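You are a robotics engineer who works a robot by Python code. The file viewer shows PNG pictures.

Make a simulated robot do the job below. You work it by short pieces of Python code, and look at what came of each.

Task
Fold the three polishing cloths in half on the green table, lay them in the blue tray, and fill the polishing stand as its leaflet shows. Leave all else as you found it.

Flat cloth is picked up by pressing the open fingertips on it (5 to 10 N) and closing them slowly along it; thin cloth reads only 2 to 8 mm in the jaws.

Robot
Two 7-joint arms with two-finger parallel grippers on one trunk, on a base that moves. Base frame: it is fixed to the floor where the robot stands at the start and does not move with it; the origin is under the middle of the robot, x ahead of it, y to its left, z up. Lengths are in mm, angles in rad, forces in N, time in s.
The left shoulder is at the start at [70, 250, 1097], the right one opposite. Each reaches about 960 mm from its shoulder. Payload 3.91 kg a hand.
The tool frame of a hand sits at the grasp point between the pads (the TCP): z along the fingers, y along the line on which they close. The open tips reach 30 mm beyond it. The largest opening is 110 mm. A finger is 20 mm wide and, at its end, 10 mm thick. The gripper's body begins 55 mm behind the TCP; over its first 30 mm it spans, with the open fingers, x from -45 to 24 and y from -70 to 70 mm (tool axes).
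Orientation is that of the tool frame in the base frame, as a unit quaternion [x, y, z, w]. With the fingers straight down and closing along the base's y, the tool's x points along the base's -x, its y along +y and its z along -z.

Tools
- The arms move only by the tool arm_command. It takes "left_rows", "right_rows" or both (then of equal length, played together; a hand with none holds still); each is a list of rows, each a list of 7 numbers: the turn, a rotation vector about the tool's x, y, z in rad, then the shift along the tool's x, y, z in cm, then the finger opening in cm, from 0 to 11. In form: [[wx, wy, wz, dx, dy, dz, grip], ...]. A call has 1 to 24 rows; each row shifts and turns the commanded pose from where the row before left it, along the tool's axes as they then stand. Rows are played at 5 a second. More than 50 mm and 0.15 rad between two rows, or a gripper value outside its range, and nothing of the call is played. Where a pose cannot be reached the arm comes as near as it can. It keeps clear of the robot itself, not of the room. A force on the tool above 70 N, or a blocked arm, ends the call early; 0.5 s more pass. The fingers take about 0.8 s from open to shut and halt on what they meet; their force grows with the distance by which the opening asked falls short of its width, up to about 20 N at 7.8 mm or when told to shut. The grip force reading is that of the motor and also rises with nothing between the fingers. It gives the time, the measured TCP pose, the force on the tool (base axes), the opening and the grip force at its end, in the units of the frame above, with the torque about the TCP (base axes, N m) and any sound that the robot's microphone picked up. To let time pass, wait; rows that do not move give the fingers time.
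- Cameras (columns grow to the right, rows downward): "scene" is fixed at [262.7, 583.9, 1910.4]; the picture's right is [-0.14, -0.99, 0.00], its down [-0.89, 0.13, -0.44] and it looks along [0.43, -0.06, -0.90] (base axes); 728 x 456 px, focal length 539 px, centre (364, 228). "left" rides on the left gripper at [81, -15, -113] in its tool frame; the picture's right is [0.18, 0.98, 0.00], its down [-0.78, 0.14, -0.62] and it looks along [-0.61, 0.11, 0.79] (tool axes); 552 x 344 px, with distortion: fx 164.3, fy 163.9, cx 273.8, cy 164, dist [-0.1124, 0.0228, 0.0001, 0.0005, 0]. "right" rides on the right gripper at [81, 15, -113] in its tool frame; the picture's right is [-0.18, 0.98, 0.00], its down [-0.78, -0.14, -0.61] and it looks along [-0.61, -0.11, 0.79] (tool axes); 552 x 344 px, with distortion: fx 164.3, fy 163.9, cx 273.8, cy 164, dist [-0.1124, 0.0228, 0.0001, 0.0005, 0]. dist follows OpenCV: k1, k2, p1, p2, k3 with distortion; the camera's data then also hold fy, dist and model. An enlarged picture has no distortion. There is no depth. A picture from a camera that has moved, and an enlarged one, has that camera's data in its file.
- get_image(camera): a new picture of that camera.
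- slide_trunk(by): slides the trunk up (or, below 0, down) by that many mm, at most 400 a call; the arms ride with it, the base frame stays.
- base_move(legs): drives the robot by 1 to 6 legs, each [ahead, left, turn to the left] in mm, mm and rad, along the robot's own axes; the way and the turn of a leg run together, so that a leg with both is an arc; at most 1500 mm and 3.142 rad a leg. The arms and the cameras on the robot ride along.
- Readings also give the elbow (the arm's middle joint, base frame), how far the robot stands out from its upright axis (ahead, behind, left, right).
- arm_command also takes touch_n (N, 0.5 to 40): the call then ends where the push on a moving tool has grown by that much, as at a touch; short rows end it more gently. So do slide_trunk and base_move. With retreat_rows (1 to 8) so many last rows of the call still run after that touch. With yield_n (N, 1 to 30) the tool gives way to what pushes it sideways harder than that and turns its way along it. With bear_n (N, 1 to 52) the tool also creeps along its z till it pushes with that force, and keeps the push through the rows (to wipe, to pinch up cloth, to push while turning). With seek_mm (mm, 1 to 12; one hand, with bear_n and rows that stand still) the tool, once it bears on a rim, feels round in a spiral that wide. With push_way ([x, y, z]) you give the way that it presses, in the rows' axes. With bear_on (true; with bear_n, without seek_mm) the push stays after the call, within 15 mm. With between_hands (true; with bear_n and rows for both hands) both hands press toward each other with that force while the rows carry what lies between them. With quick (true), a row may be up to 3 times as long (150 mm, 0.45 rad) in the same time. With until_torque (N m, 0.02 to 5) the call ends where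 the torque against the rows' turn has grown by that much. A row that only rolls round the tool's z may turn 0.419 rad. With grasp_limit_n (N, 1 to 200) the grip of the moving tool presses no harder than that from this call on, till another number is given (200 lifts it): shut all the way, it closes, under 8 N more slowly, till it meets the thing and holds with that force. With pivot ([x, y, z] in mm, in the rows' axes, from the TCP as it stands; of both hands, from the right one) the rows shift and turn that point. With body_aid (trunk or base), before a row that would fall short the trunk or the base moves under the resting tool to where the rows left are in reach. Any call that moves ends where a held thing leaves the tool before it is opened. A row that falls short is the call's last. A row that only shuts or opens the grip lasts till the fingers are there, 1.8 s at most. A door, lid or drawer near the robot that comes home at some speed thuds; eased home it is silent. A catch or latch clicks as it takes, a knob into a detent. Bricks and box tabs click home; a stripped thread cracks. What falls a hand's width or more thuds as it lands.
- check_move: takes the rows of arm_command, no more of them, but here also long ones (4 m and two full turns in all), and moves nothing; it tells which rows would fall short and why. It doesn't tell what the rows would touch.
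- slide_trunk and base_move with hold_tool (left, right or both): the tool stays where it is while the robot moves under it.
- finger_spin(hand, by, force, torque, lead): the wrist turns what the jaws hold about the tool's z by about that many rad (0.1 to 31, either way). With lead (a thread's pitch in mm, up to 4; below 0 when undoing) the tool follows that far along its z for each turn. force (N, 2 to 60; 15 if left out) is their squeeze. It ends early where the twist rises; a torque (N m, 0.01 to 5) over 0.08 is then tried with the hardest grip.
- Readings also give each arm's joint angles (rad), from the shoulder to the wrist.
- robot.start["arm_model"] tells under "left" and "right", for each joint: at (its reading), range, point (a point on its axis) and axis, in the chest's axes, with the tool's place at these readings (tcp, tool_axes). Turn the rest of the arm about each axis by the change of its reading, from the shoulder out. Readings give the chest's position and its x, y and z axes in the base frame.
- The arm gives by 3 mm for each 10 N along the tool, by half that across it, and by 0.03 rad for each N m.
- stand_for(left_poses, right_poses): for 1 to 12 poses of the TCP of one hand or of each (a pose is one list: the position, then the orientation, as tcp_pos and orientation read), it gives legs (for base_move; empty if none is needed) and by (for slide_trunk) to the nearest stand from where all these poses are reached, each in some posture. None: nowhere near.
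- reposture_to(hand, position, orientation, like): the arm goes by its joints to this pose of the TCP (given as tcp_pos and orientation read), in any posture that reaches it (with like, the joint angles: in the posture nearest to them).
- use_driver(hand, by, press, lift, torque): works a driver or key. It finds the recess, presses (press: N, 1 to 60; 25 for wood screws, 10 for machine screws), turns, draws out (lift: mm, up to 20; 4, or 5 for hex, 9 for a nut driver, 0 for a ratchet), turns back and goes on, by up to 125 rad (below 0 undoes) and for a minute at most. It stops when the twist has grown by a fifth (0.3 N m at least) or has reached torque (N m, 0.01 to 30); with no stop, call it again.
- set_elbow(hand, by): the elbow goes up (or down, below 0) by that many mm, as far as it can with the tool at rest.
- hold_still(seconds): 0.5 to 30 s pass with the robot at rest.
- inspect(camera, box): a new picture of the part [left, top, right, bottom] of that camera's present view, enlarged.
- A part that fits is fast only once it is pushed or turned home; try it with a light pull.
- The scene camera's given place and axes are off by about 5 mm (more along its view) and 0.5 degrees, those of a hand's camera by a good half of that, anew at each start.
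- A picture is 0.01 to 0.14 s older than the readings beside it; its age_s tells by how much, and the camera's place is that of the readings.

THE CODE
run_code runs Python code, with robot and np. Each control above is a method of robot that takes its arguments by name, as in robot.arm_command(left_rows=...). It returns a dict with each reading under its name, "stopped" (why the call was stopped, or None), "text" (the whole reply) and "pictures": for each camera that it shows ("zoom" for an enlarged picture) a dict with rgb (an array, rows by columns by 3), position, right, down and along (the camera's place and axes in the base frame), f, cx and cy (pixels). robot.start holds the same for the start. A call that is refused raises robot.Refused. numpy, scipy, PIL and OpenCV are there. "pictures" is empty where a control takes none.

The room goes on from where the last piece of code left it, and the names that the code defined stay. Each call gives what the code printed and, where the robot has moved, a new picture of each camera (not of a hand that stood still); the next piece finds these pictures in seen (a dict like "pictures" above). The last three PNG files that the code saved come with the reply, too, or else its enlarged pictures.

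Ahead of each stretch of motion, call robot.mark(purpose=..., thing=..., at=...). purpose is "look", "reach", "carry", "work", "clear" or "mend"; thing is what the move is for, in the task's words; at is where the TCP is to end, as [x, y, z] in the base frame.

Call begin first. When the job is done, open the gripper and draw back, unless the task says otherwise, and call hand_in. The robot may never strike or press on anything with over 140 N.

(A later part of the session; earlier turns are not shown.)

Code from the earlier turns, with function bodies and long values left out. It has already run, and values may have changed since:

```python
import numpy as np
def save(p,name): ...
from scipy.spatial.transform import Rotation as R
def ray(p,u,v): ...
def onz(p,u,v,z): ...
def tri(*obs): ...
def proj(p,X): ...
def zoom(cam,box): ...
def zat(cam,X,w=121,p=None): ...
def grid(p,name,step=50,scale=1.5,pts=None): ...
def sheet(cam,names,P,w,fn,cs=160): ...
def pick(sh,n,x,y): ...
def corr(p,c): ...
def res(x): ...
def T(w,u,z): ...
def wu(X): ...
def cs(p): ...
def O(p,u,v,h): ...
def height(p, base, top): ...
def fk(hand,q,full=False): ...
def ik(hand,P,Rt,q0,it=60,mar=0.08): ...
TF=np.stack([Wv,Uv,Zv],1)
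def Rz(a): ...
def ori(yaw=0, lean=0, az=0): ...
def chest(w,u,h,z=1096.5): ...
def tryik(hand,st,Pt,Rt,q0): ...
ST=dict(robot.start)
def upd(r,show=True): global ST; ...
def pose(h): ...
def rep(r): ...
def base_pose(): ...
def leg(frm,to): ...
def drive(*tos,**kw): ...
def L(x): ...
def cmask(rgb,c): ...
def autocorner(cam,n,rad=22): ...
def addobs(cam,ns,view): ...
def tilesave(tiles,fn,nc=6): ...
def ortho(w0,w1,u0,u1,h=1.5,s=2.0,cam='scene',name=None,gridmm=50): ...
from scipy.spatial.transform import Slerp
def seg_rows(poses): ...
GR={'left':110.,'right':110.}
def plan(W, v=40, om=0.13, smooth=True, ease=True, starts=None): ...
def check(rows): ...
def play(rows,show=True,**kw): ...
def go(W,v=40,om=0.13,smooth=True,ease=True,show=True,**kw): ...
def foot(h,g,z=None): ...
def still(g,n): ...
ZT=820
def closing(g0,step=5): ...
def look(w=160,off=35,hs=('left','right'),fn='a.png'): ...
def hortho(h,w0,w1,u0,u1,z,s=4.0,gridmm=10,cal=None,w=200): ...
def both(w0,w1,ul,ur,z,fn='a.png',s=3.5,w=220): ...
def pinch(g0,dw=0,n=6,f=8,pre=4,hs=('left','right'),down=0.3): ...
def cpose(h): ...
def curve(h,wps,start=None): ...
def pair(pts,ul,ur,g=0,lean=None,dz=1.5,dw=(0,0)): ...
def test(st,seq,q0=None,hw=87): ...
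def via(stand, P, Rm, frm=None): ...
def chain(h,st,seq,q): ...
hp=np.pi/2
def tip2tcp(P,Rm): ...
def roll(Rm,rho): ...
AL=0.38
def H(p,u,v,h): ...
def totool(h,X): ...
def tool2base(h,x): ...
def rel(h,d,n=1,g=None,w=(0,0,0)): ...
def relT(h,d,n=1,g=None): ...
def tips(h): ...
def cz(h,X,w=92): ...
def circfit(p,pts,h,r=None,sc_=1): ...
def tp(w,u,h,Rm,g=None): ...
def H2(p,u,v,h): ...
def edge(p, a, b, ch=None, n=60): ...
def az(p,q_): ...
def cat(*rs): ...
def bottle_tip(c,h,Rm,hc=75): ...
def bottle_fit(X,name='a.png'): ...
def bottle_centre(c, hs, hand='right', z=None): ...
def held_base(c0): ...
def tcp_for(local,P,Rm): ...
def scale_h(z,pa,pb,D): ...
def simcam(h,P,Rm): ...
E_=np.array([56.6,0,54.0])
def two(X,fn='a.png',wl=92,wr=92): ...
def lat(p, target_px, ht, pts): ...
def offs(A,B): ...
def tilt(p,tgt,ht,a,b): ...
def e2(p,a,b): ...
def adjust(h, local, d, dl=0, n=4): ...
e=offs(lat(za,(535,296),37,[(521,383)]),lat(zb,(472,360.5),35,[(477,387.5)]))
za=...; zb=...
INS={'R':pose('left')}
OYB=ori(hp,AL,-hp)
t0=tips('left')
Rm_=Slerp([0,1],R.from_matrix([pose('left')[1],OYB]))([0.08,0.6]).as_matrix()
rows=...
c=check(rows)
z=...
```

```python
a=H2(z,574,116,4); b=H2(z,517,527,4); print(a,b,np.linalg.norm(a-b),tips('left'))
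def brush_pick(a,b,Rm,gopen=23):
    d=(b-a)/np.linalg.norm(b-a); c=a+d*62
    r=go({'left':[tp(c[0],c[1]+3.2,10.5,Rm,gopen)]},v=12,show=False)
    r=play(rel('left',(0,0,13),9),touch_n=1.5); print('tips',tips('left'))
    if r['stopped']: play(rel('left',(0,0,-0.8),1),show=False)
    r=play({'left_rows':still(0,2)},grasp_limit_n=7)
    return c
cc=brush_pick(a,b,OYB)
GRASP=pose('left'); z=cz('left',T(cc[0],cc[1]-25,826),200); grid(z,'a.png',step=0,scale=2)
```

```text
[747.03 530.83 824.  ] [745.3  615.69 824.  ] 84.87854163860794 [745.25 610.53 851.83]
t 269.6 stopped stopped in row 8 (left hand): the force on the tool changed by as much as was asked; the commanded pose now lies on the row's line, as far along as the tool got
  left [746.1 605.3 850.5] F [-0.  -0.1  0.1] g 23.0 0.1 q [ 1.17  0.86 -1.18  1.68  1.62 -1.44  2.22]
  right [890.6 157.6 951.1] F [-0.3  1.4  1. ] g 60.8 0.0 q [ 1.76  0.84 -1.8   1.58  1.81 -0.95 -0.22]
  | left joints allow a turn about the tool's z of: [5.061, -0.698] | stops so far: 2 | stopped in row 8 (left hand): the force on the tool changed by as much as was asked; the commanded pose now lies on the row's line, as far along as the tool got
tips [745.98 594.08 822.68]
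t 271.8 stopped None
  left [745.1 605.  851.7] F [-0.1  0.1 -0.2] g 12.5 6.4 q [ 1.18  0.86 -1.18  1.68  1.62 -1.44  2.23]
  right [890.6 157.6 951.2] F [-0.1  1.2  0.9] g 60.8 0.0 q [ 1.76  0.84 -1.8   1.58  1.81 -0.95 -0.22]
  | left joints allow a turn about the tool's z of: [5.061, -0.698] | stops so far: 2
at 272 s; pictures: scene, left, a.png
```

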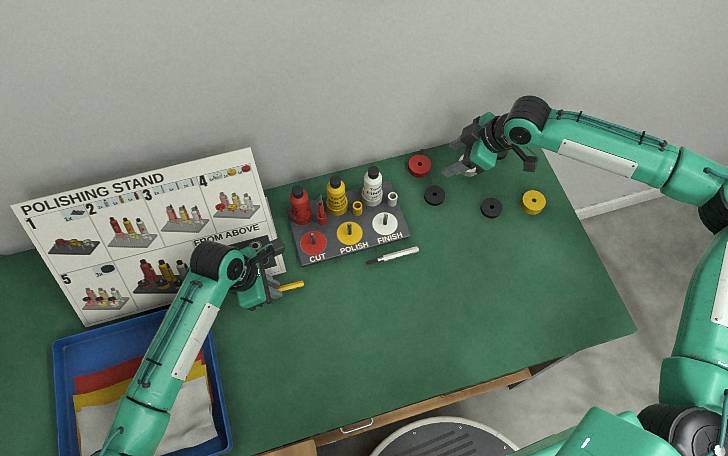

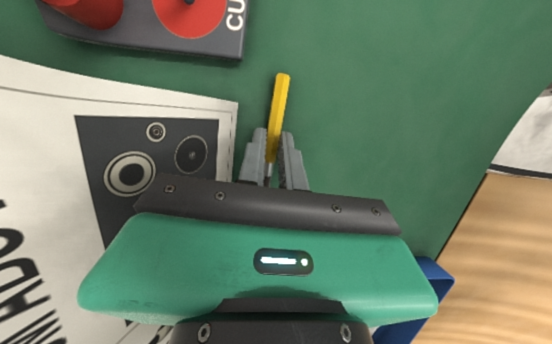

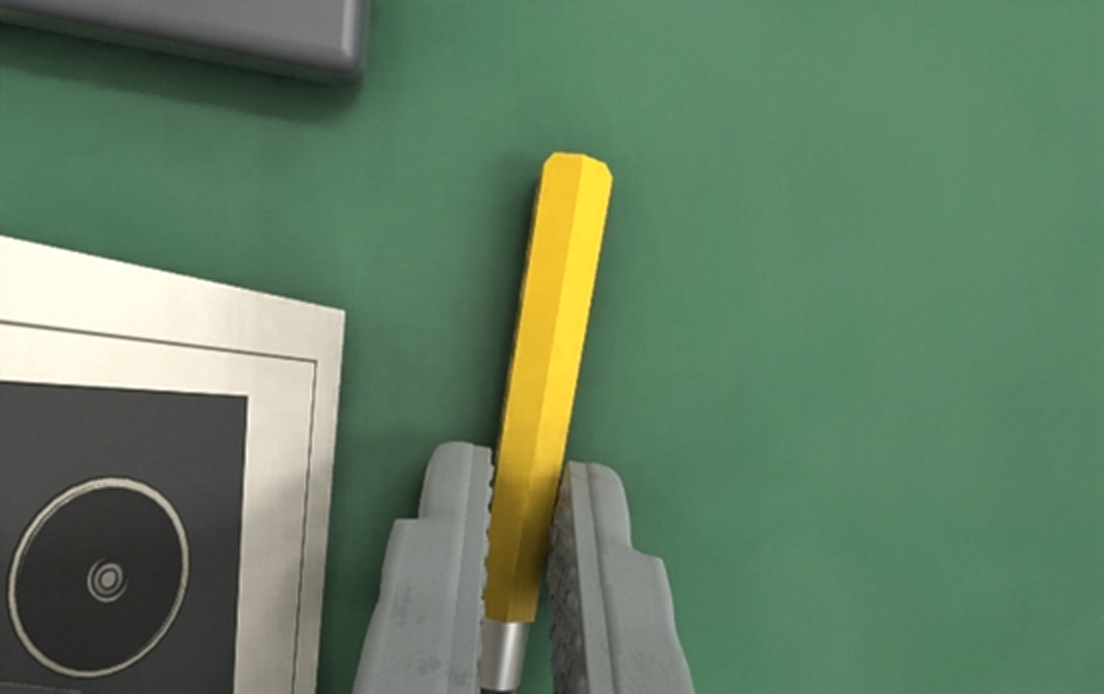

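```python
EY=np.array([58.2,0,51.4]); endR=wu(INS['R'][0]+INS['R'][1]@E_); OI2=ori(0,hp-AL-0.02); print(endR)
robot.mark(purpose='carry',thing='yellow brush',at=L(T(842,379,901)))
def brush_carry(E,tgt,mid):
    t0=tips('left'); Rm_=Slerp([0,1],R.from_matrix([pose('left')[1],OI2]))([0.0,0.5,0.93]).as_matrix()
    rows=plan({'left':[tp(t0[0],t0[1]+3,35,Rm_[0],0),tp(*mid,Rm_[1],0),tp(tgt[0]-42,tgt[1]+6,140,Rm_[2],0),(tcp_for(E,tgt,OI2),OI2,0)]},v=[18,35,35,18]); print(len(rows['left_rows'])); c=check(rows)
    if 'every row' in c['text']:
        play(rows,grasp_limit_n=15); print('elbow',wu(np.array(ST['left_elbow']))); return True
tY=endR+np.array([1.3,-82.7,30+12])
if brush_carry(EY,tY,(765,480,115)): za,zb=two(T(872,379,863))
```

```text
[870.12 462.03 827.79]
21
check: every row is in reach
t 276.4 stopped None
  left [846.9 377.7 943.4] F [-0.1 -0.4 -0.5] g 12.2 13.7 q [ 1.57  0.36 -1.77  1.84  0.31 -1.32  1.68]
  right [890.8 156.7 950.8] F [-0.3  1.4  1. ] g 60.8 0.1 q [ 1.76  0.84 -1.8   1.58  1.8  -0.94 -0.22]
  | left joints allow a turn about the tool's z of: [5.411, -2.618] | stops so far: 2
elbow [ 579.71  730.37 1092.8 ]
at 276 s; pictures: scene, left, a.png, b.png
```

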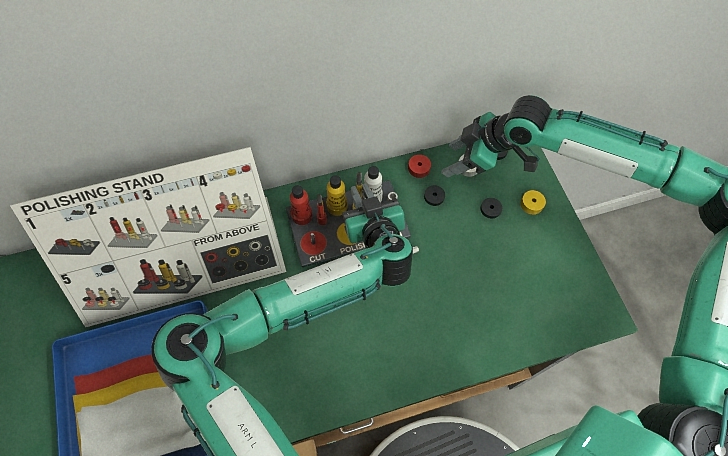

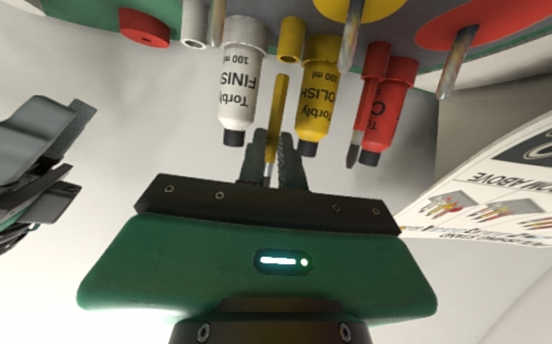

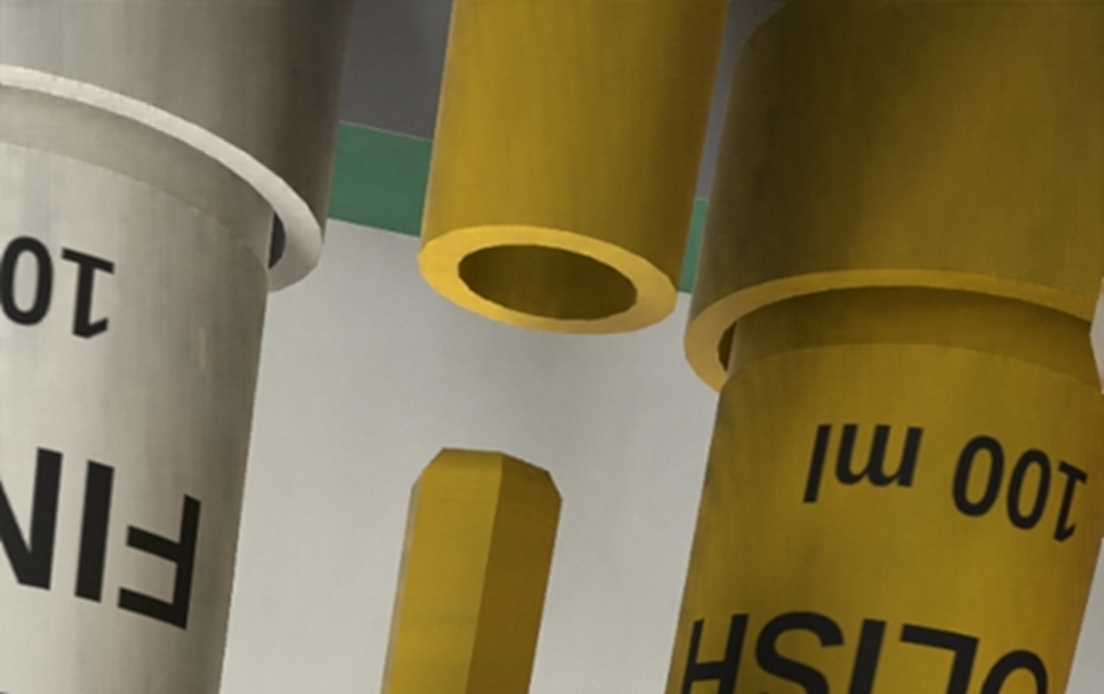

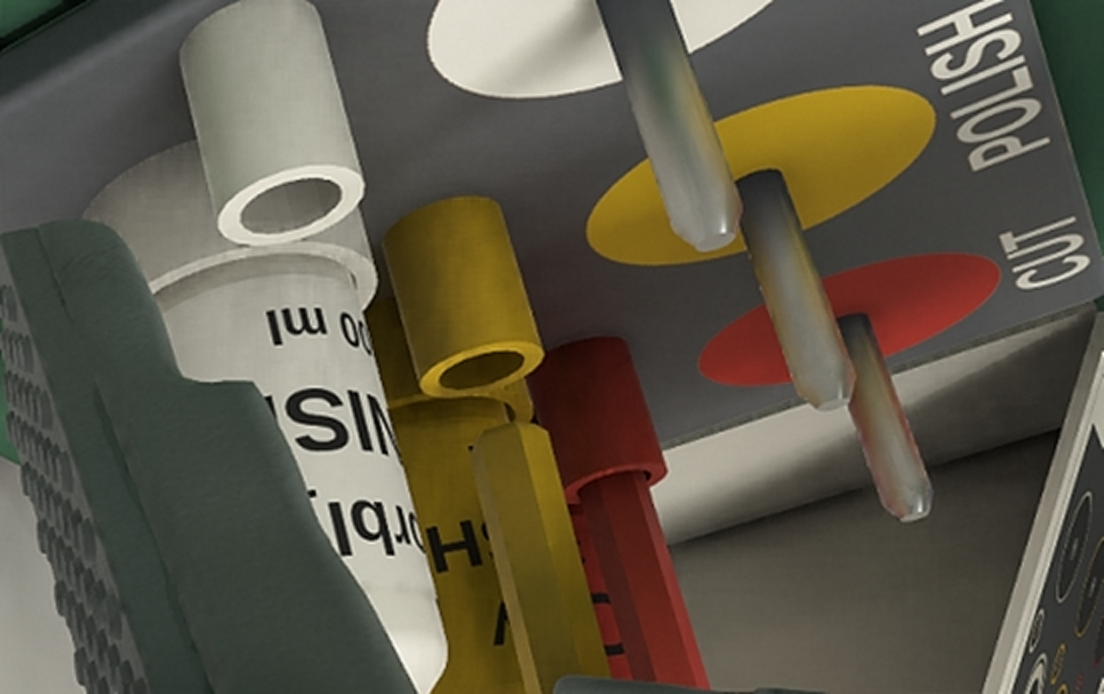

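```python
e=offs(lat(za,(548,281),37,[(487,493),(459,692)]),lat(zb,(481.5,369),37,[(511,442),(567,671)]))
print('ref tilt right',tilt(zb,(481.5,369),37,e2(zb,(490,220),(515,220)),e2(zb,(525,335),(550,335))),'brush',tilt(zb,(481.5,369),37,e2(zb,(540,450),(562,450)),e2(zb,(593,665),(617,665))))
r=play(adjust('left',EY,(-e[0],-e[1],-9),0,3),touch_n=2.5)
za,zb=two(T(872,379,860))
```

```text
target [871.96 379.91 857.  ] [878.53 376.9  857.  ] 
 left [-2.22 16.42 -1.89 32.32] right [ 1.33 15.18 -0.09 57.97]
end offset (w,u) [-1.89 -2.42]
tilt per height (w,u) [39. 25.] mrad
ref tilt right -5.0 brush -27.0
t 277.4 stopped None
  left [848.3 380.4 934.7] F [-0.3 -0.6 -0.3] g 12.2 13.4 q [ 1.56  0.36 -1.78  1.83  0.3  -1.32  1.69]
  right [890.7 156.6 950.9] F [-0.2  1.3  1. ] g 60.8 0.0 q [ 1.76  0.84 -1.8   1.58  1.8  -0.94 -0.22]
  | left joints allow a turn about the tool's z of: [5.411, -2.618] | stops so far: 2
at 277 s; pictures: scene, left, a.png, b.png
```

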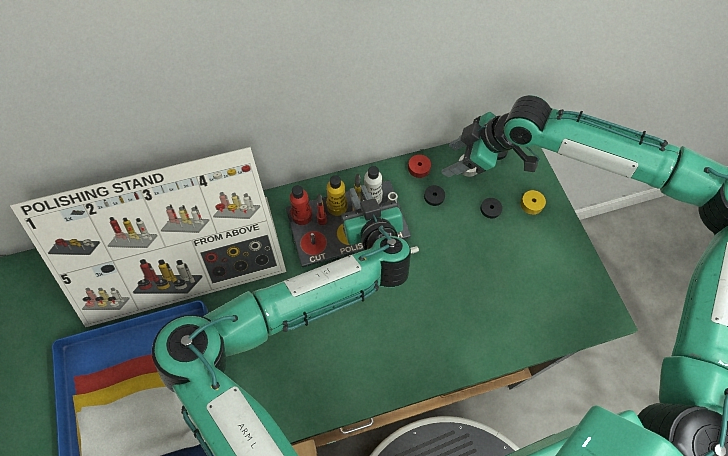

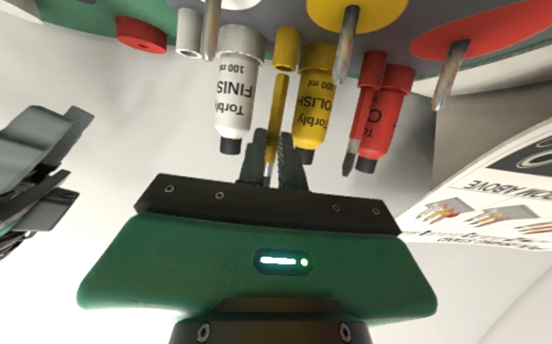

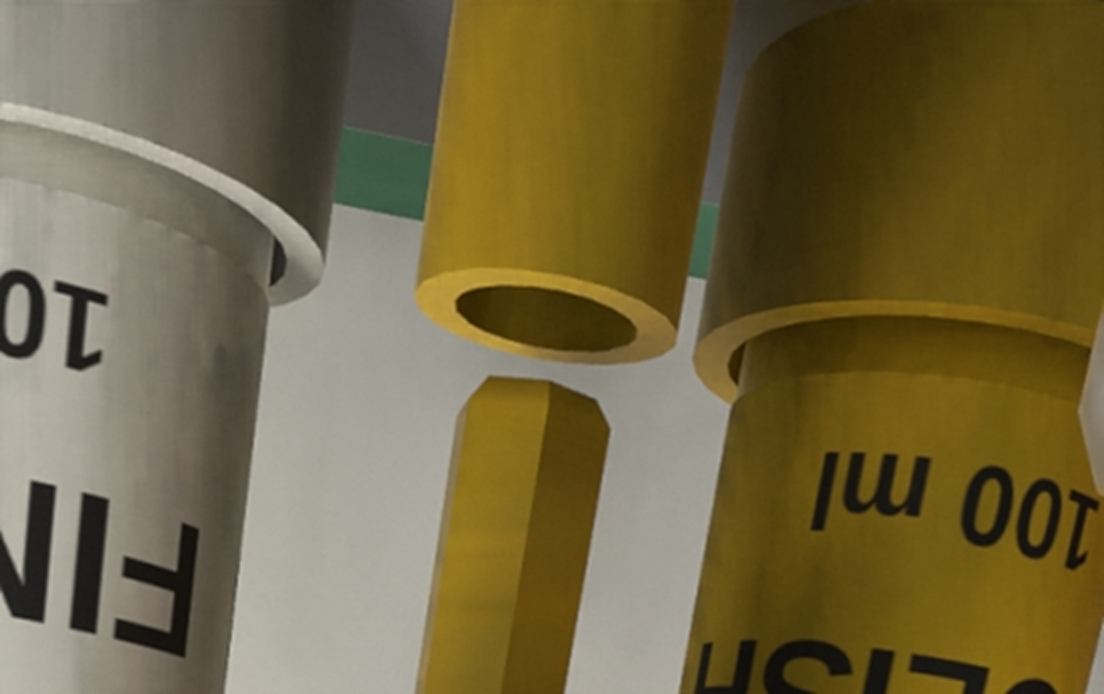

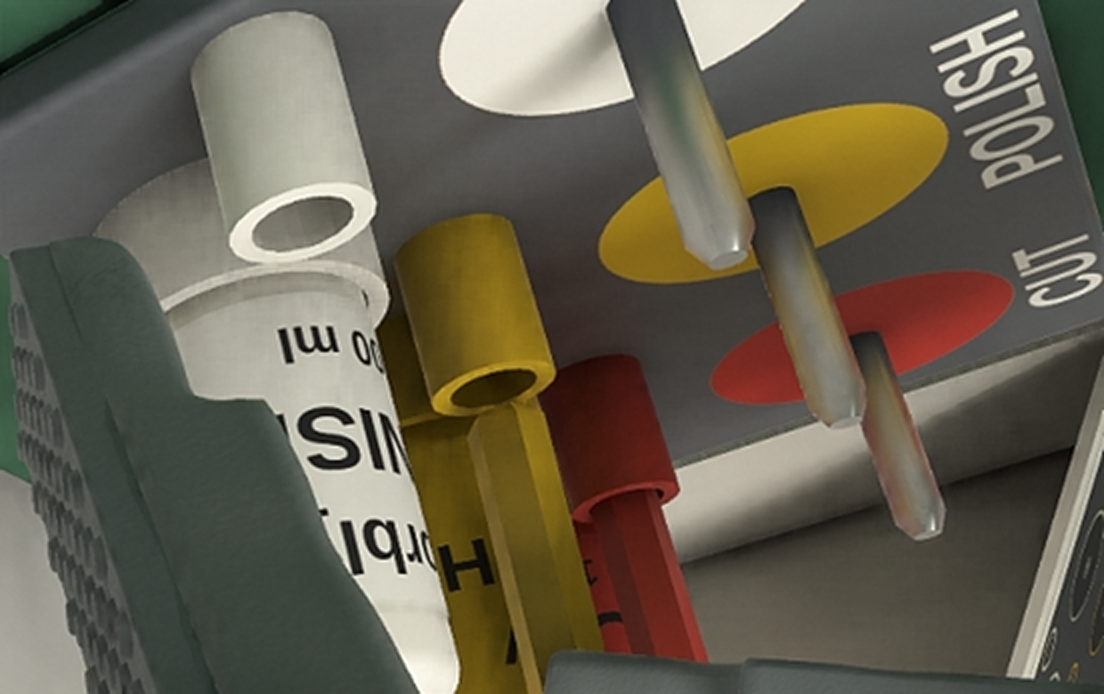

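```python
e=offs(lat(za,(546,318),37,[(533.5,422)]),lat(zb,(493.5,386.5),37,[(507,421)]))
def insert(E,e,dl):
    z0=wu(pose('left')[0]); a=adjust('left',E,(-e[0],-e[1],-3),dl,2); R2=roll(pose('left')[1],dl); d=R2.T@np.array([0,0,-1.])
    r=play(cat(a,rel('left',list(map(float,d*10)),5),rel('left',list(map(float,d*27)),9)),touch_n=2.5); print('moved',wu(pose('left')[0])-z0); return r
if np.linalg.norm(e)<1.6:
    insert(EY,e,0.02); za,zb=two(T(872,379,875),wl=130)
```

```text
target [873.58 380.01 857.  ] [878.52 377.25 857.  ] 
 left [0.34 7.8 ] right [0.57 7.22]
end offset (w,u) [-0.51  0.3 ]
t 281.2 stopped stopped in row 16 (left hand): the force on the tool changed by as much as was asked; the commanded pose now lies on the row's line, as far along as the tool got
  left [847.4 379.9 898.9] F [-0.6  0.2  0.5] g 12.2 14.6 q [ 1.5   0.36 -1.82  1.81  0.19 -1.3   1.73]
  right [890.7 156.8 950.8] F [-0.3  1.3  0.9] g 60.8 0.0 q [ 1.76  0.84 -1.8   1.58  1.81 -0.95 -0.22]
  | left joints allow a turn about the tool's z of: [5.411, -2.618] | stops so far: 2 | stopped in row 16 (left hand): the force on the tool changed by as much as was asked; the commanded pose now lies on the row's line, as far along as the tool got
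moved [ -0.88  -0.48 -35.8 ]
at 281 s; pictures: scene, left, a.png, b.png
```

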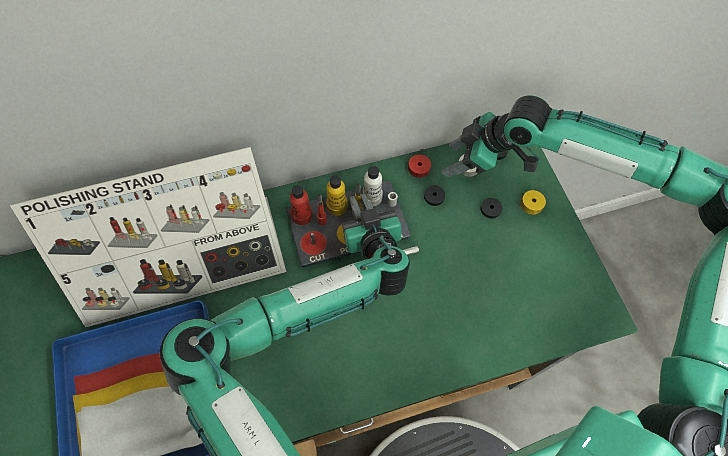

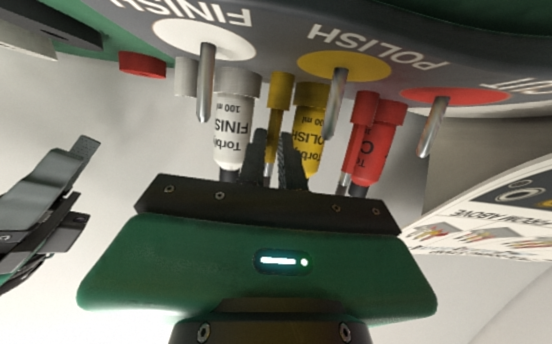

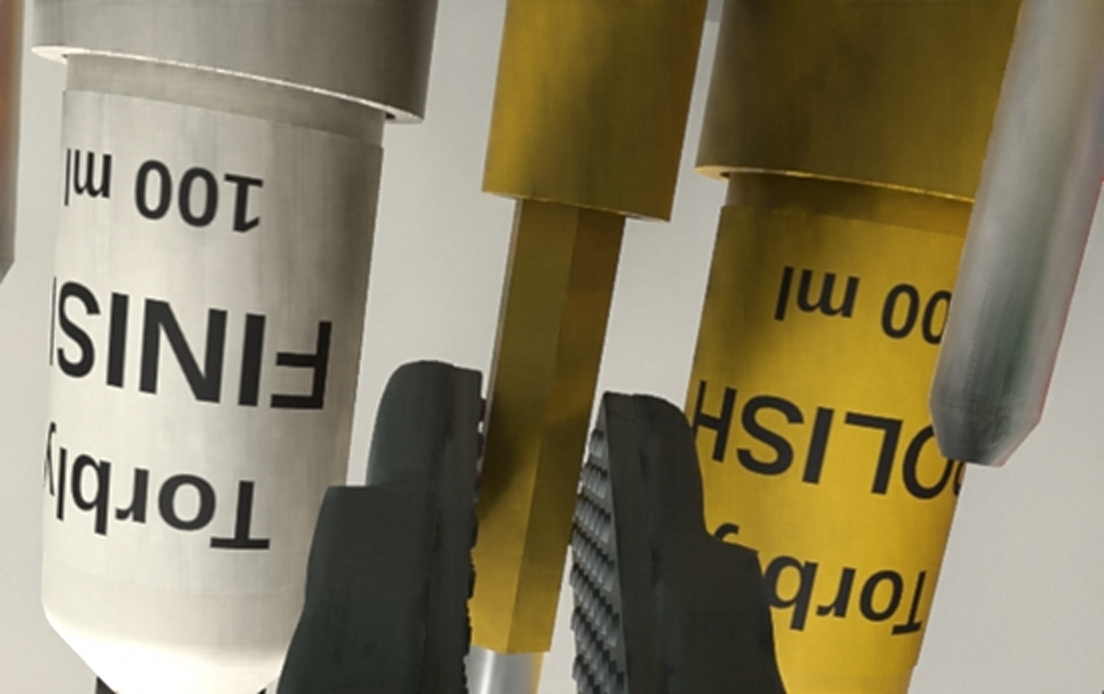

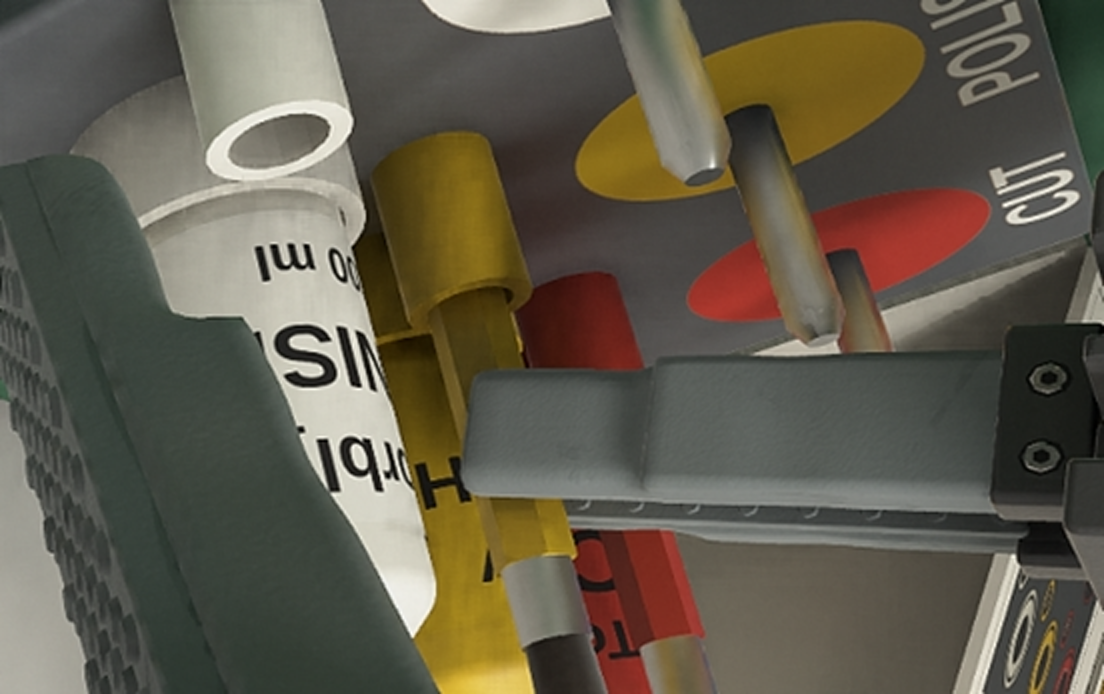

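```python
INS['Y']=pose('left'); endY=wu(INS['Y'][0]+INS['Y'][1]@EY); print(endY)
robot.mark(purpose='clear',thing='yellow brush',at=L(T(780,380,935)))
r=play({'left_rows':still(23,1)},show=False); t0=tips('left')
Rm_=Slerp([0,1],R.from_matrix([pose('left')[1],OYB]))([0.08,0.65]).as_matrix()
robot.mark(purpose='reach',thing='white brush',at=L(T(754,344,852)))
rows=plan({'left':[tp(t0[0]-55,t0[1],t0[2]-ZT+30,Rm_[0],23),tp(765,368,90,Rm_[1],23),tp(754,357,52,OYB,23)]},v=[22,35,28]); print(len(rows['left_rows'])); c=check(rows)
if 'every row' in c['text']:
    play(rows); print('elbow',wu(np.array(ST['left_elbow'])))
    z=cz('left',T(754,320,826),180); grid(z,'a.png',step=0,scale=2)
```

```text
[873.81 379.96 825.88]
19
check: every row is in reach
t 286.0 stopped None
  left [753.1 368.  900. ] F [-0.  -0.1 -0.2] g 23.0 0.1 q [ 1.11  0.32 -0.98  1.65  1.33 -1.66  2.62]
  right [890.6 156.6 951. ] F [-0.3  1.5  0.9] g 60.8 0.0 q [ 1.76  0.84 -1.8   1.58  1.81 -0.95 -0.22]
  | left joints allow a turn about the tool's z of: [5.585, -0.524] | stops so far: 2
elbow [549.52 716.56 934.9 ]
at 286 s; pictures: scene, left, a.png
```

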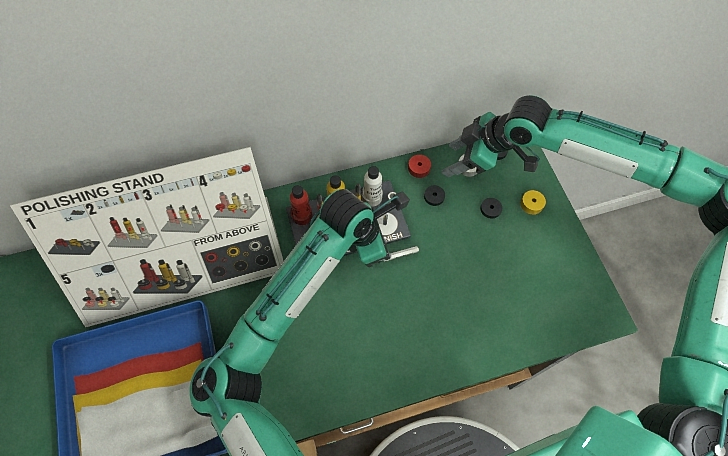

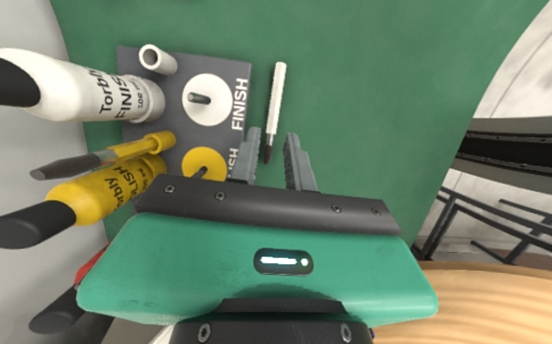

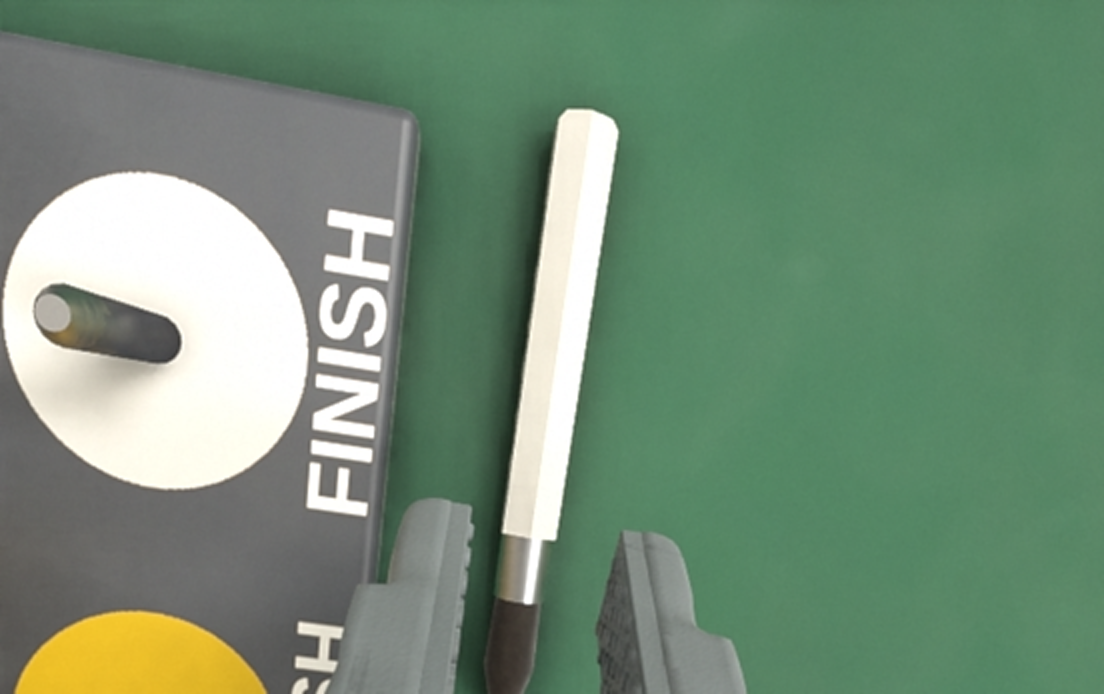

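```python
upd(robot.set_elbow(hand='left',by=90)); print('elbow',wu(np.array(ST['left_elbow'])))
z=cz('left',T(754,320,826),180); grid(z,'a.png',step=0,scale=2)
```

```text
t 287.0 stopped None
  left [753.2 367.8 899.8] F [ 0.  -0.4 -0.1] g 23.0 0.0 q [ 1.35  0.42 -1.32  1.65  1.56 -1.4   2.66]
  right [890.6 156.7 951. ] F [-0.3  1.3  0.9] g 60.8 0.0 q [ 1.76  0.84 -1.8   1.58  1.81 -0.95 -0.22]
  | stops so far: 2
elbow [ 561.64  752.09 1020.1 ]
at 287 s; pictures: scene, a.png
```

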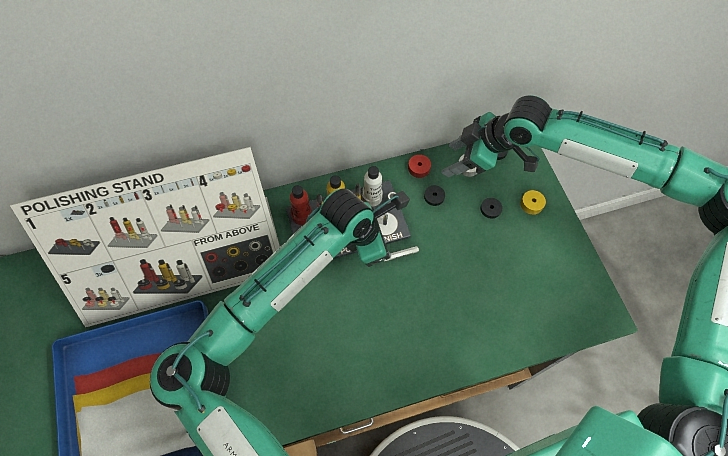

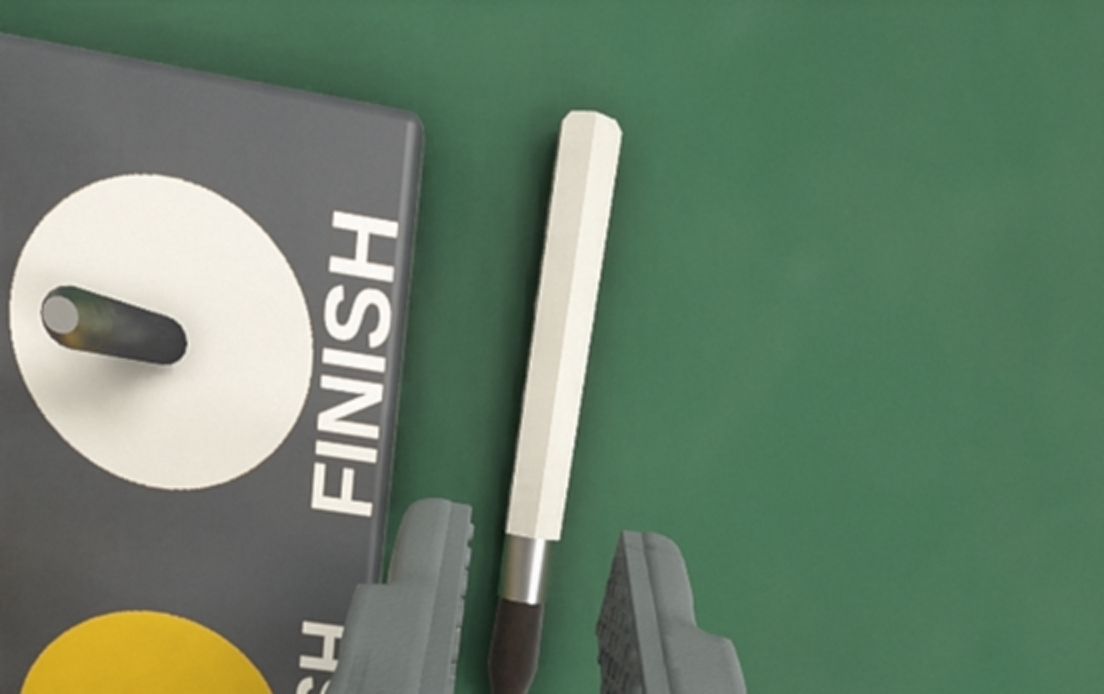

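```python
a=H2(z,590,116,4); b=H2(z,534,538,4); print(a,b,np.linalg.norm(a-b),tips('left'))
cc=brush_pick(a,b,OYB); print('elbow',wu(np.array(ST['left_elbow'])))
if 11<ST['left_grip_width']<14:
    robot.mark(purpose='carry',thing='white brush',at=L(T(848,297,899)))
    OI2=ori(0,hp-AL); tW=endY+np.array([1.5,-82.7,30+11])
    if brush_carry(EY,tW,(765,325,115)): za,zb=two(T(874,297,863))
```

```text
[753.17 271.13 824.  ] [750.98 355.88 824.  ] 84.77659753762619 [753.13 356.72 871.93]
t 290.4 stopped stopped in row 8 (left hand): the force on the tool changed by as much as was asked; the commanded pose now lies on the row's line, as far along as the tool got
  left [751.6 344.  850.9] F [-0.2 -0.2  0. ] g 23.0 0.0 q [ 1.3   0.38 -1.37  1.61  1.49 -1.34  2.66]
  right [890.8 156.7 950.8] F [-0.4  1.4  1. ] g 60.8 0.0 q [ 1.76  0.84 -1.8   1.58  1.8  -0.95 -0.22]
  | left joints allow a turn about the tool's z of: [5.585, -0.349] | stops so far: 2 | stopped in row 8 (left hand): the force on the tool changed by as much as was asked; the commanded pose now lies on the row's line, as far along as the tool got
tips [751.56 332.94 823.01]
t 292.2 stopped None
  left [751.8 344.6 851.9] F [-0.2  0.  -0.1] g 12.5 6.3 q [ 1.3   0.38 -1.37  1.62  1.49 -1.34  2.66]
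  right [890.7 156.7 950.9] F [-0.2  1.4  1. ] g 60.8 0.0 q [ 1.76  0.84 -1.8   1.58  1.8  -0.95 -0.22]
  | left joints allow a turn about the tool's z of: [5.585, -0.349] | stops so far: 2
elbow [564.48 735.41 997.  ]
21
check: every row is in reach
t 296.8 stopped None
  left [849.2 297.5 939.8] F [-0.3 -0.7 -0.5] g 12.2 14.6 q [ 1.76  0.1  -1.99  1.7   0.44 -1.31  1.93]
  right [890.7 156.6 950.9] F [-0.3  1.3  0.9] g 60.8 0.0 q [ 1.76  0.84 -1.8   1.58  1.8  -0.95 -0.22]
  | left joints allow a turn about the tool's z of: [5.411, -2.443] | stops so far: 2
elbow [ 602.61  631.16 1160.9 ]
at 297 s; pictures: scene, left, a.png, b.png
```

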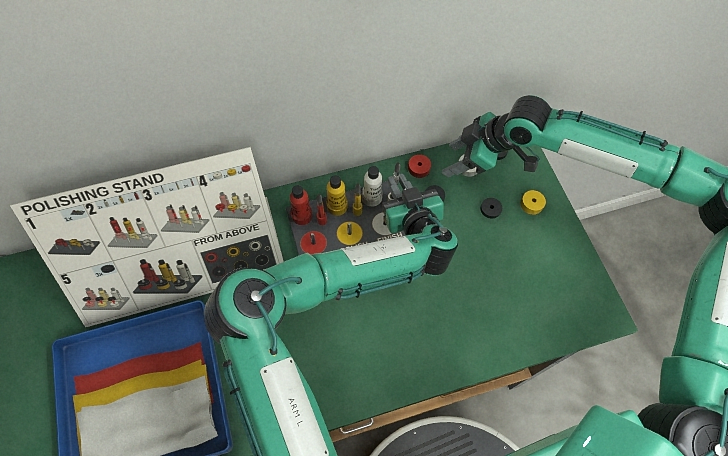

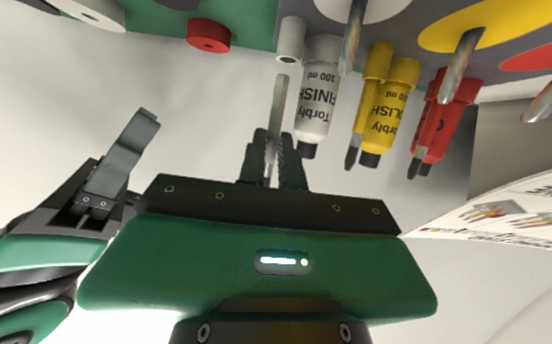

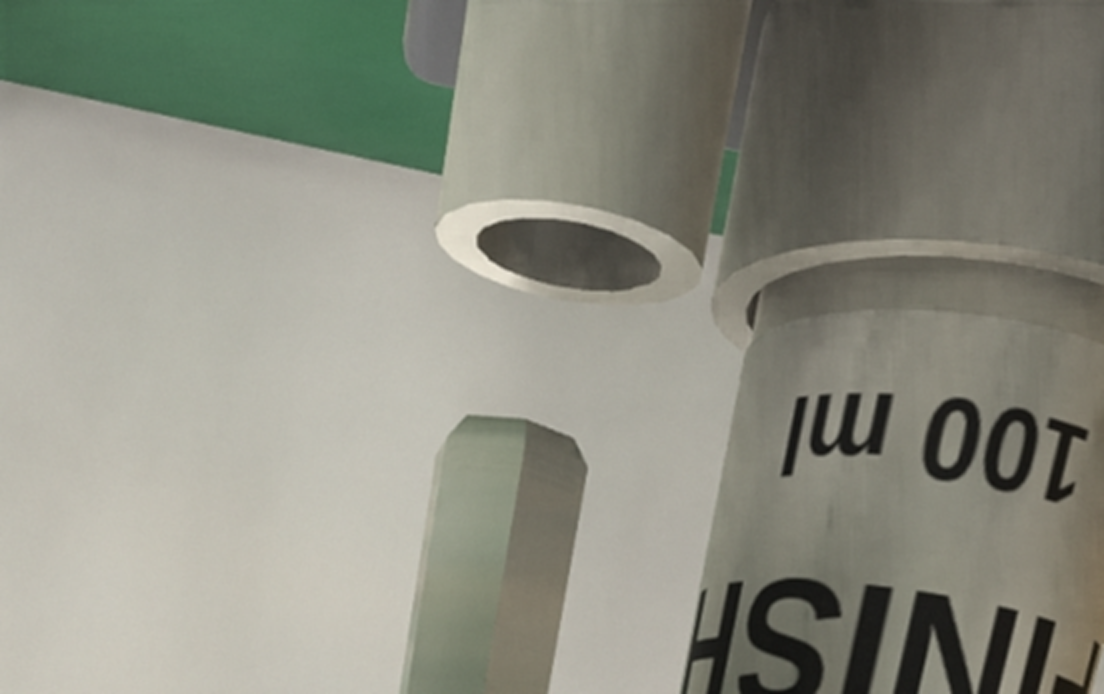

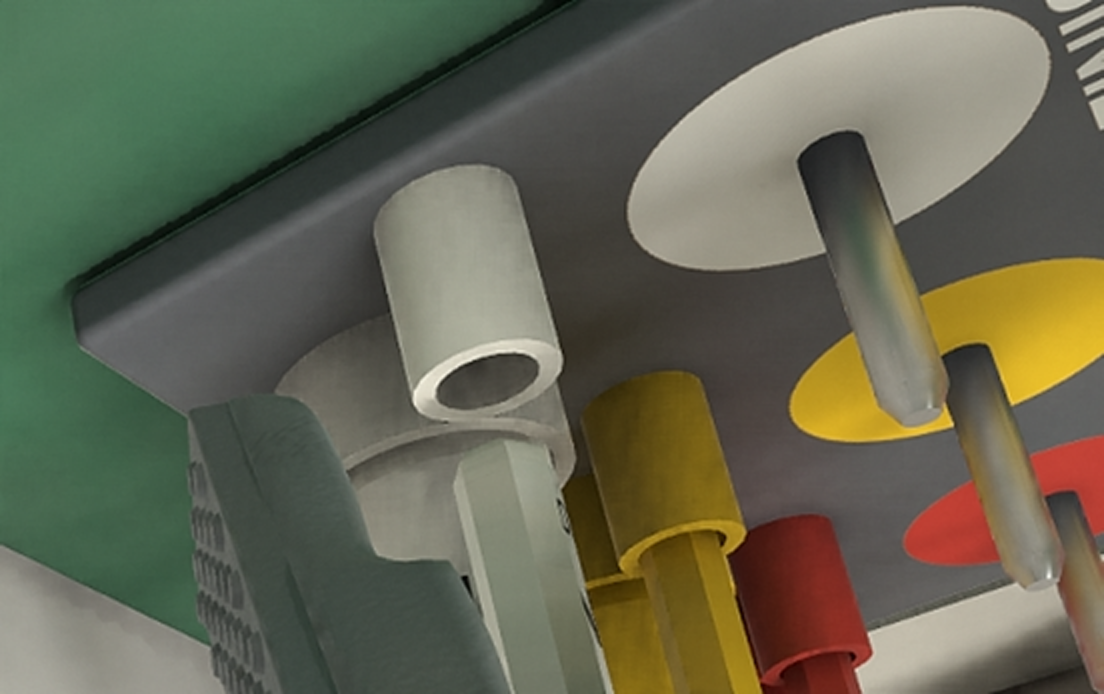

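```python
e=offs(lat(za,(569,254),37,[(512,462),(476,692)]),lat(zb,(488,381),37,[(500,468),(550,680)]))
print('ref tilt right',tilt(zb,(488,381),37,e2(zb,(510,200),(535,200)),e2(zb,(542,335),(570,335))),'brush',tilt(zb,(488,381),37,e2(zb,(445,500),(463,500)),e2(zb,(458,565),(476,565))))
r=play(adjust('left',EY,(-e[0],-e[1],-8.5),0,3),touch_n=2.5)
za,zb=two(T(874,297,860))
```

```text
target [868.99 298.64 857.  ] [880.72 298.36 857.  ] 
 left [-1.77 15.18 -1.62 32.71] right [-1.27 14.34 -1.6  47.96]
end offset (w,u) [ 0.82 -1.69]
tilt per height (w,u) [13. 10.] mrad
ref tilt right 0.2 brush 0.7
t 297.7 stopped None
  left [848.3 299.2 932.2] F [-0.3 -0.6 -0.3] g 12.2 13.8 q [ 1.75  0.1  -2.01  1.7   0.43 -1.3   1.95]
  right [890.8 156.6 951. ] F [-0.1  1.1  1. ] g 60.8 0.0 q [ 1.76  0.84 -1.8   1.58  1.8  -0.95 -0.22]
  | left joints allow a turn about the tool's z of: [5.411, -2.443] | stops so far: 2
at 298 s; pictures: scene, left, a.png, b.png
```

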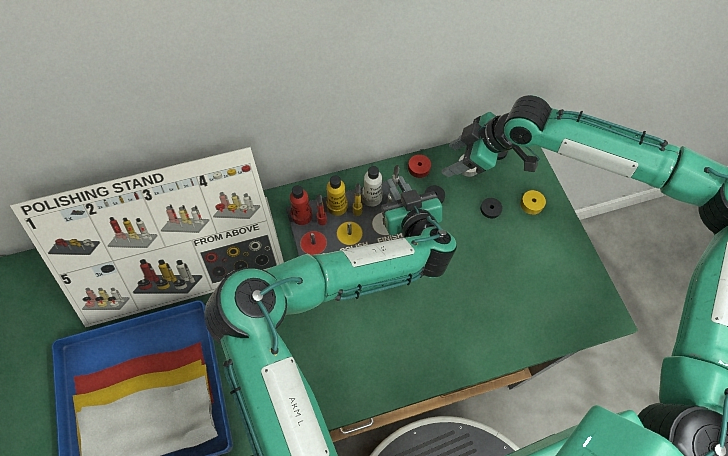

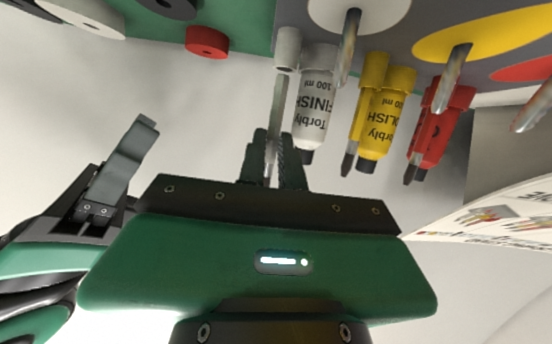

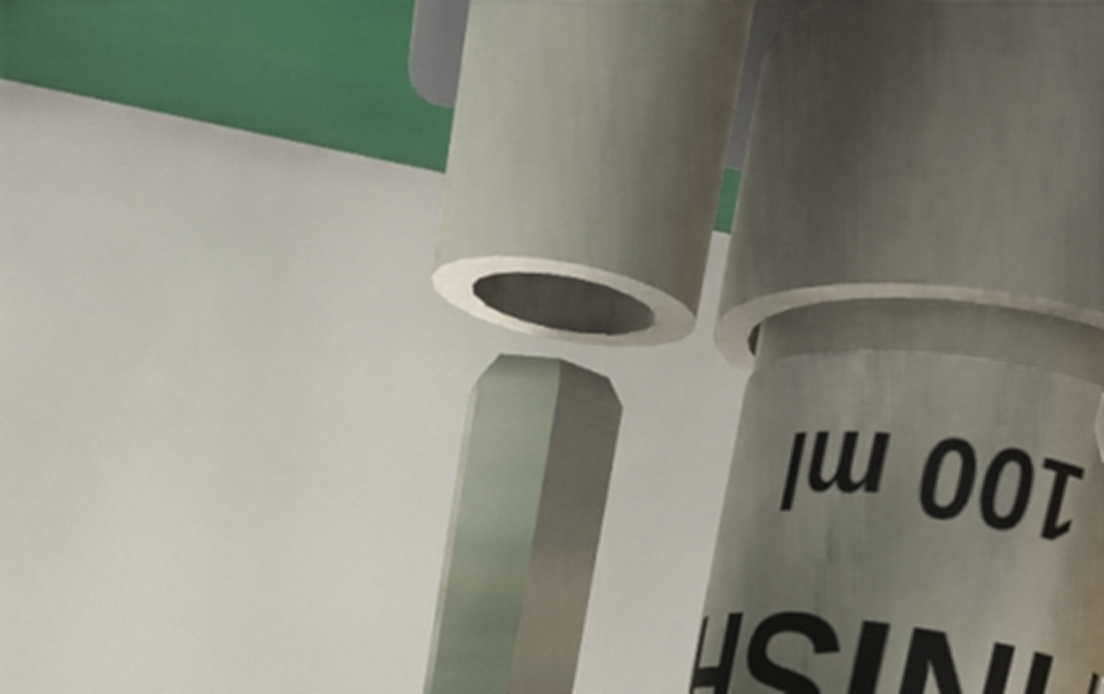

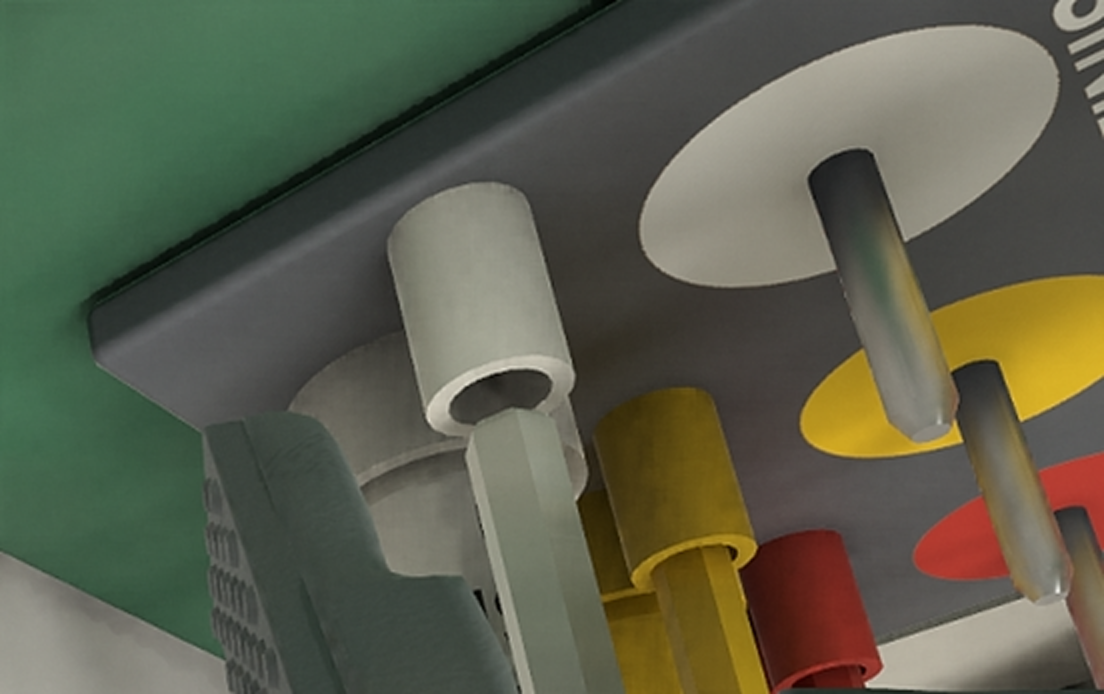

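```python
e=offs(lat(za,(564,302),37,[(547,400)]),lat(zb,(501,397),37,[(511,437)]))
if np.linalg.norm(e)<1.6:
    insert(EY,e,0.0); za,zb=two(T(874,297,875),wl=130)
```

```text
target [868.62 298.56 857.  ] [880.56 298.41 857.  ] 
 left [-0.06  7.04] right [-0.01  6.93]
end offset (w,u) [-0.01 -0.06]
t 301.4 stopped stopped in row 16 (left hand): the force on the tool changed by as much as was asked; the commanded pose now lies on the row's line, as far along as the tool got
  left [848.5 299.1 897.3] F [ 0.  -0.5  0.5] g 12.2 14.0 q [ 1.69  0.08 -2.04  1.68  0.37 -1.3   1.98]
  right [890.7 156.6 950.7] F [-0.3  1.4  1. ] g 60.8 0.0 q [ 1.76  0.84 -1.8   1.58  1.8  -0.94 -0.22]
  | left joints allow a turn about the tool's z of: [5.411, -2.269] | stops so far: 2 | stopped in row 16 (left hand): the force on the tool changed by as much as was asked; the commanded pose now lies on the row's line, as far along as the tool got
moved [  0.2   -0.03 -34.9 ]
at 302 s; pictures: scene, left, a.png, b.png
```

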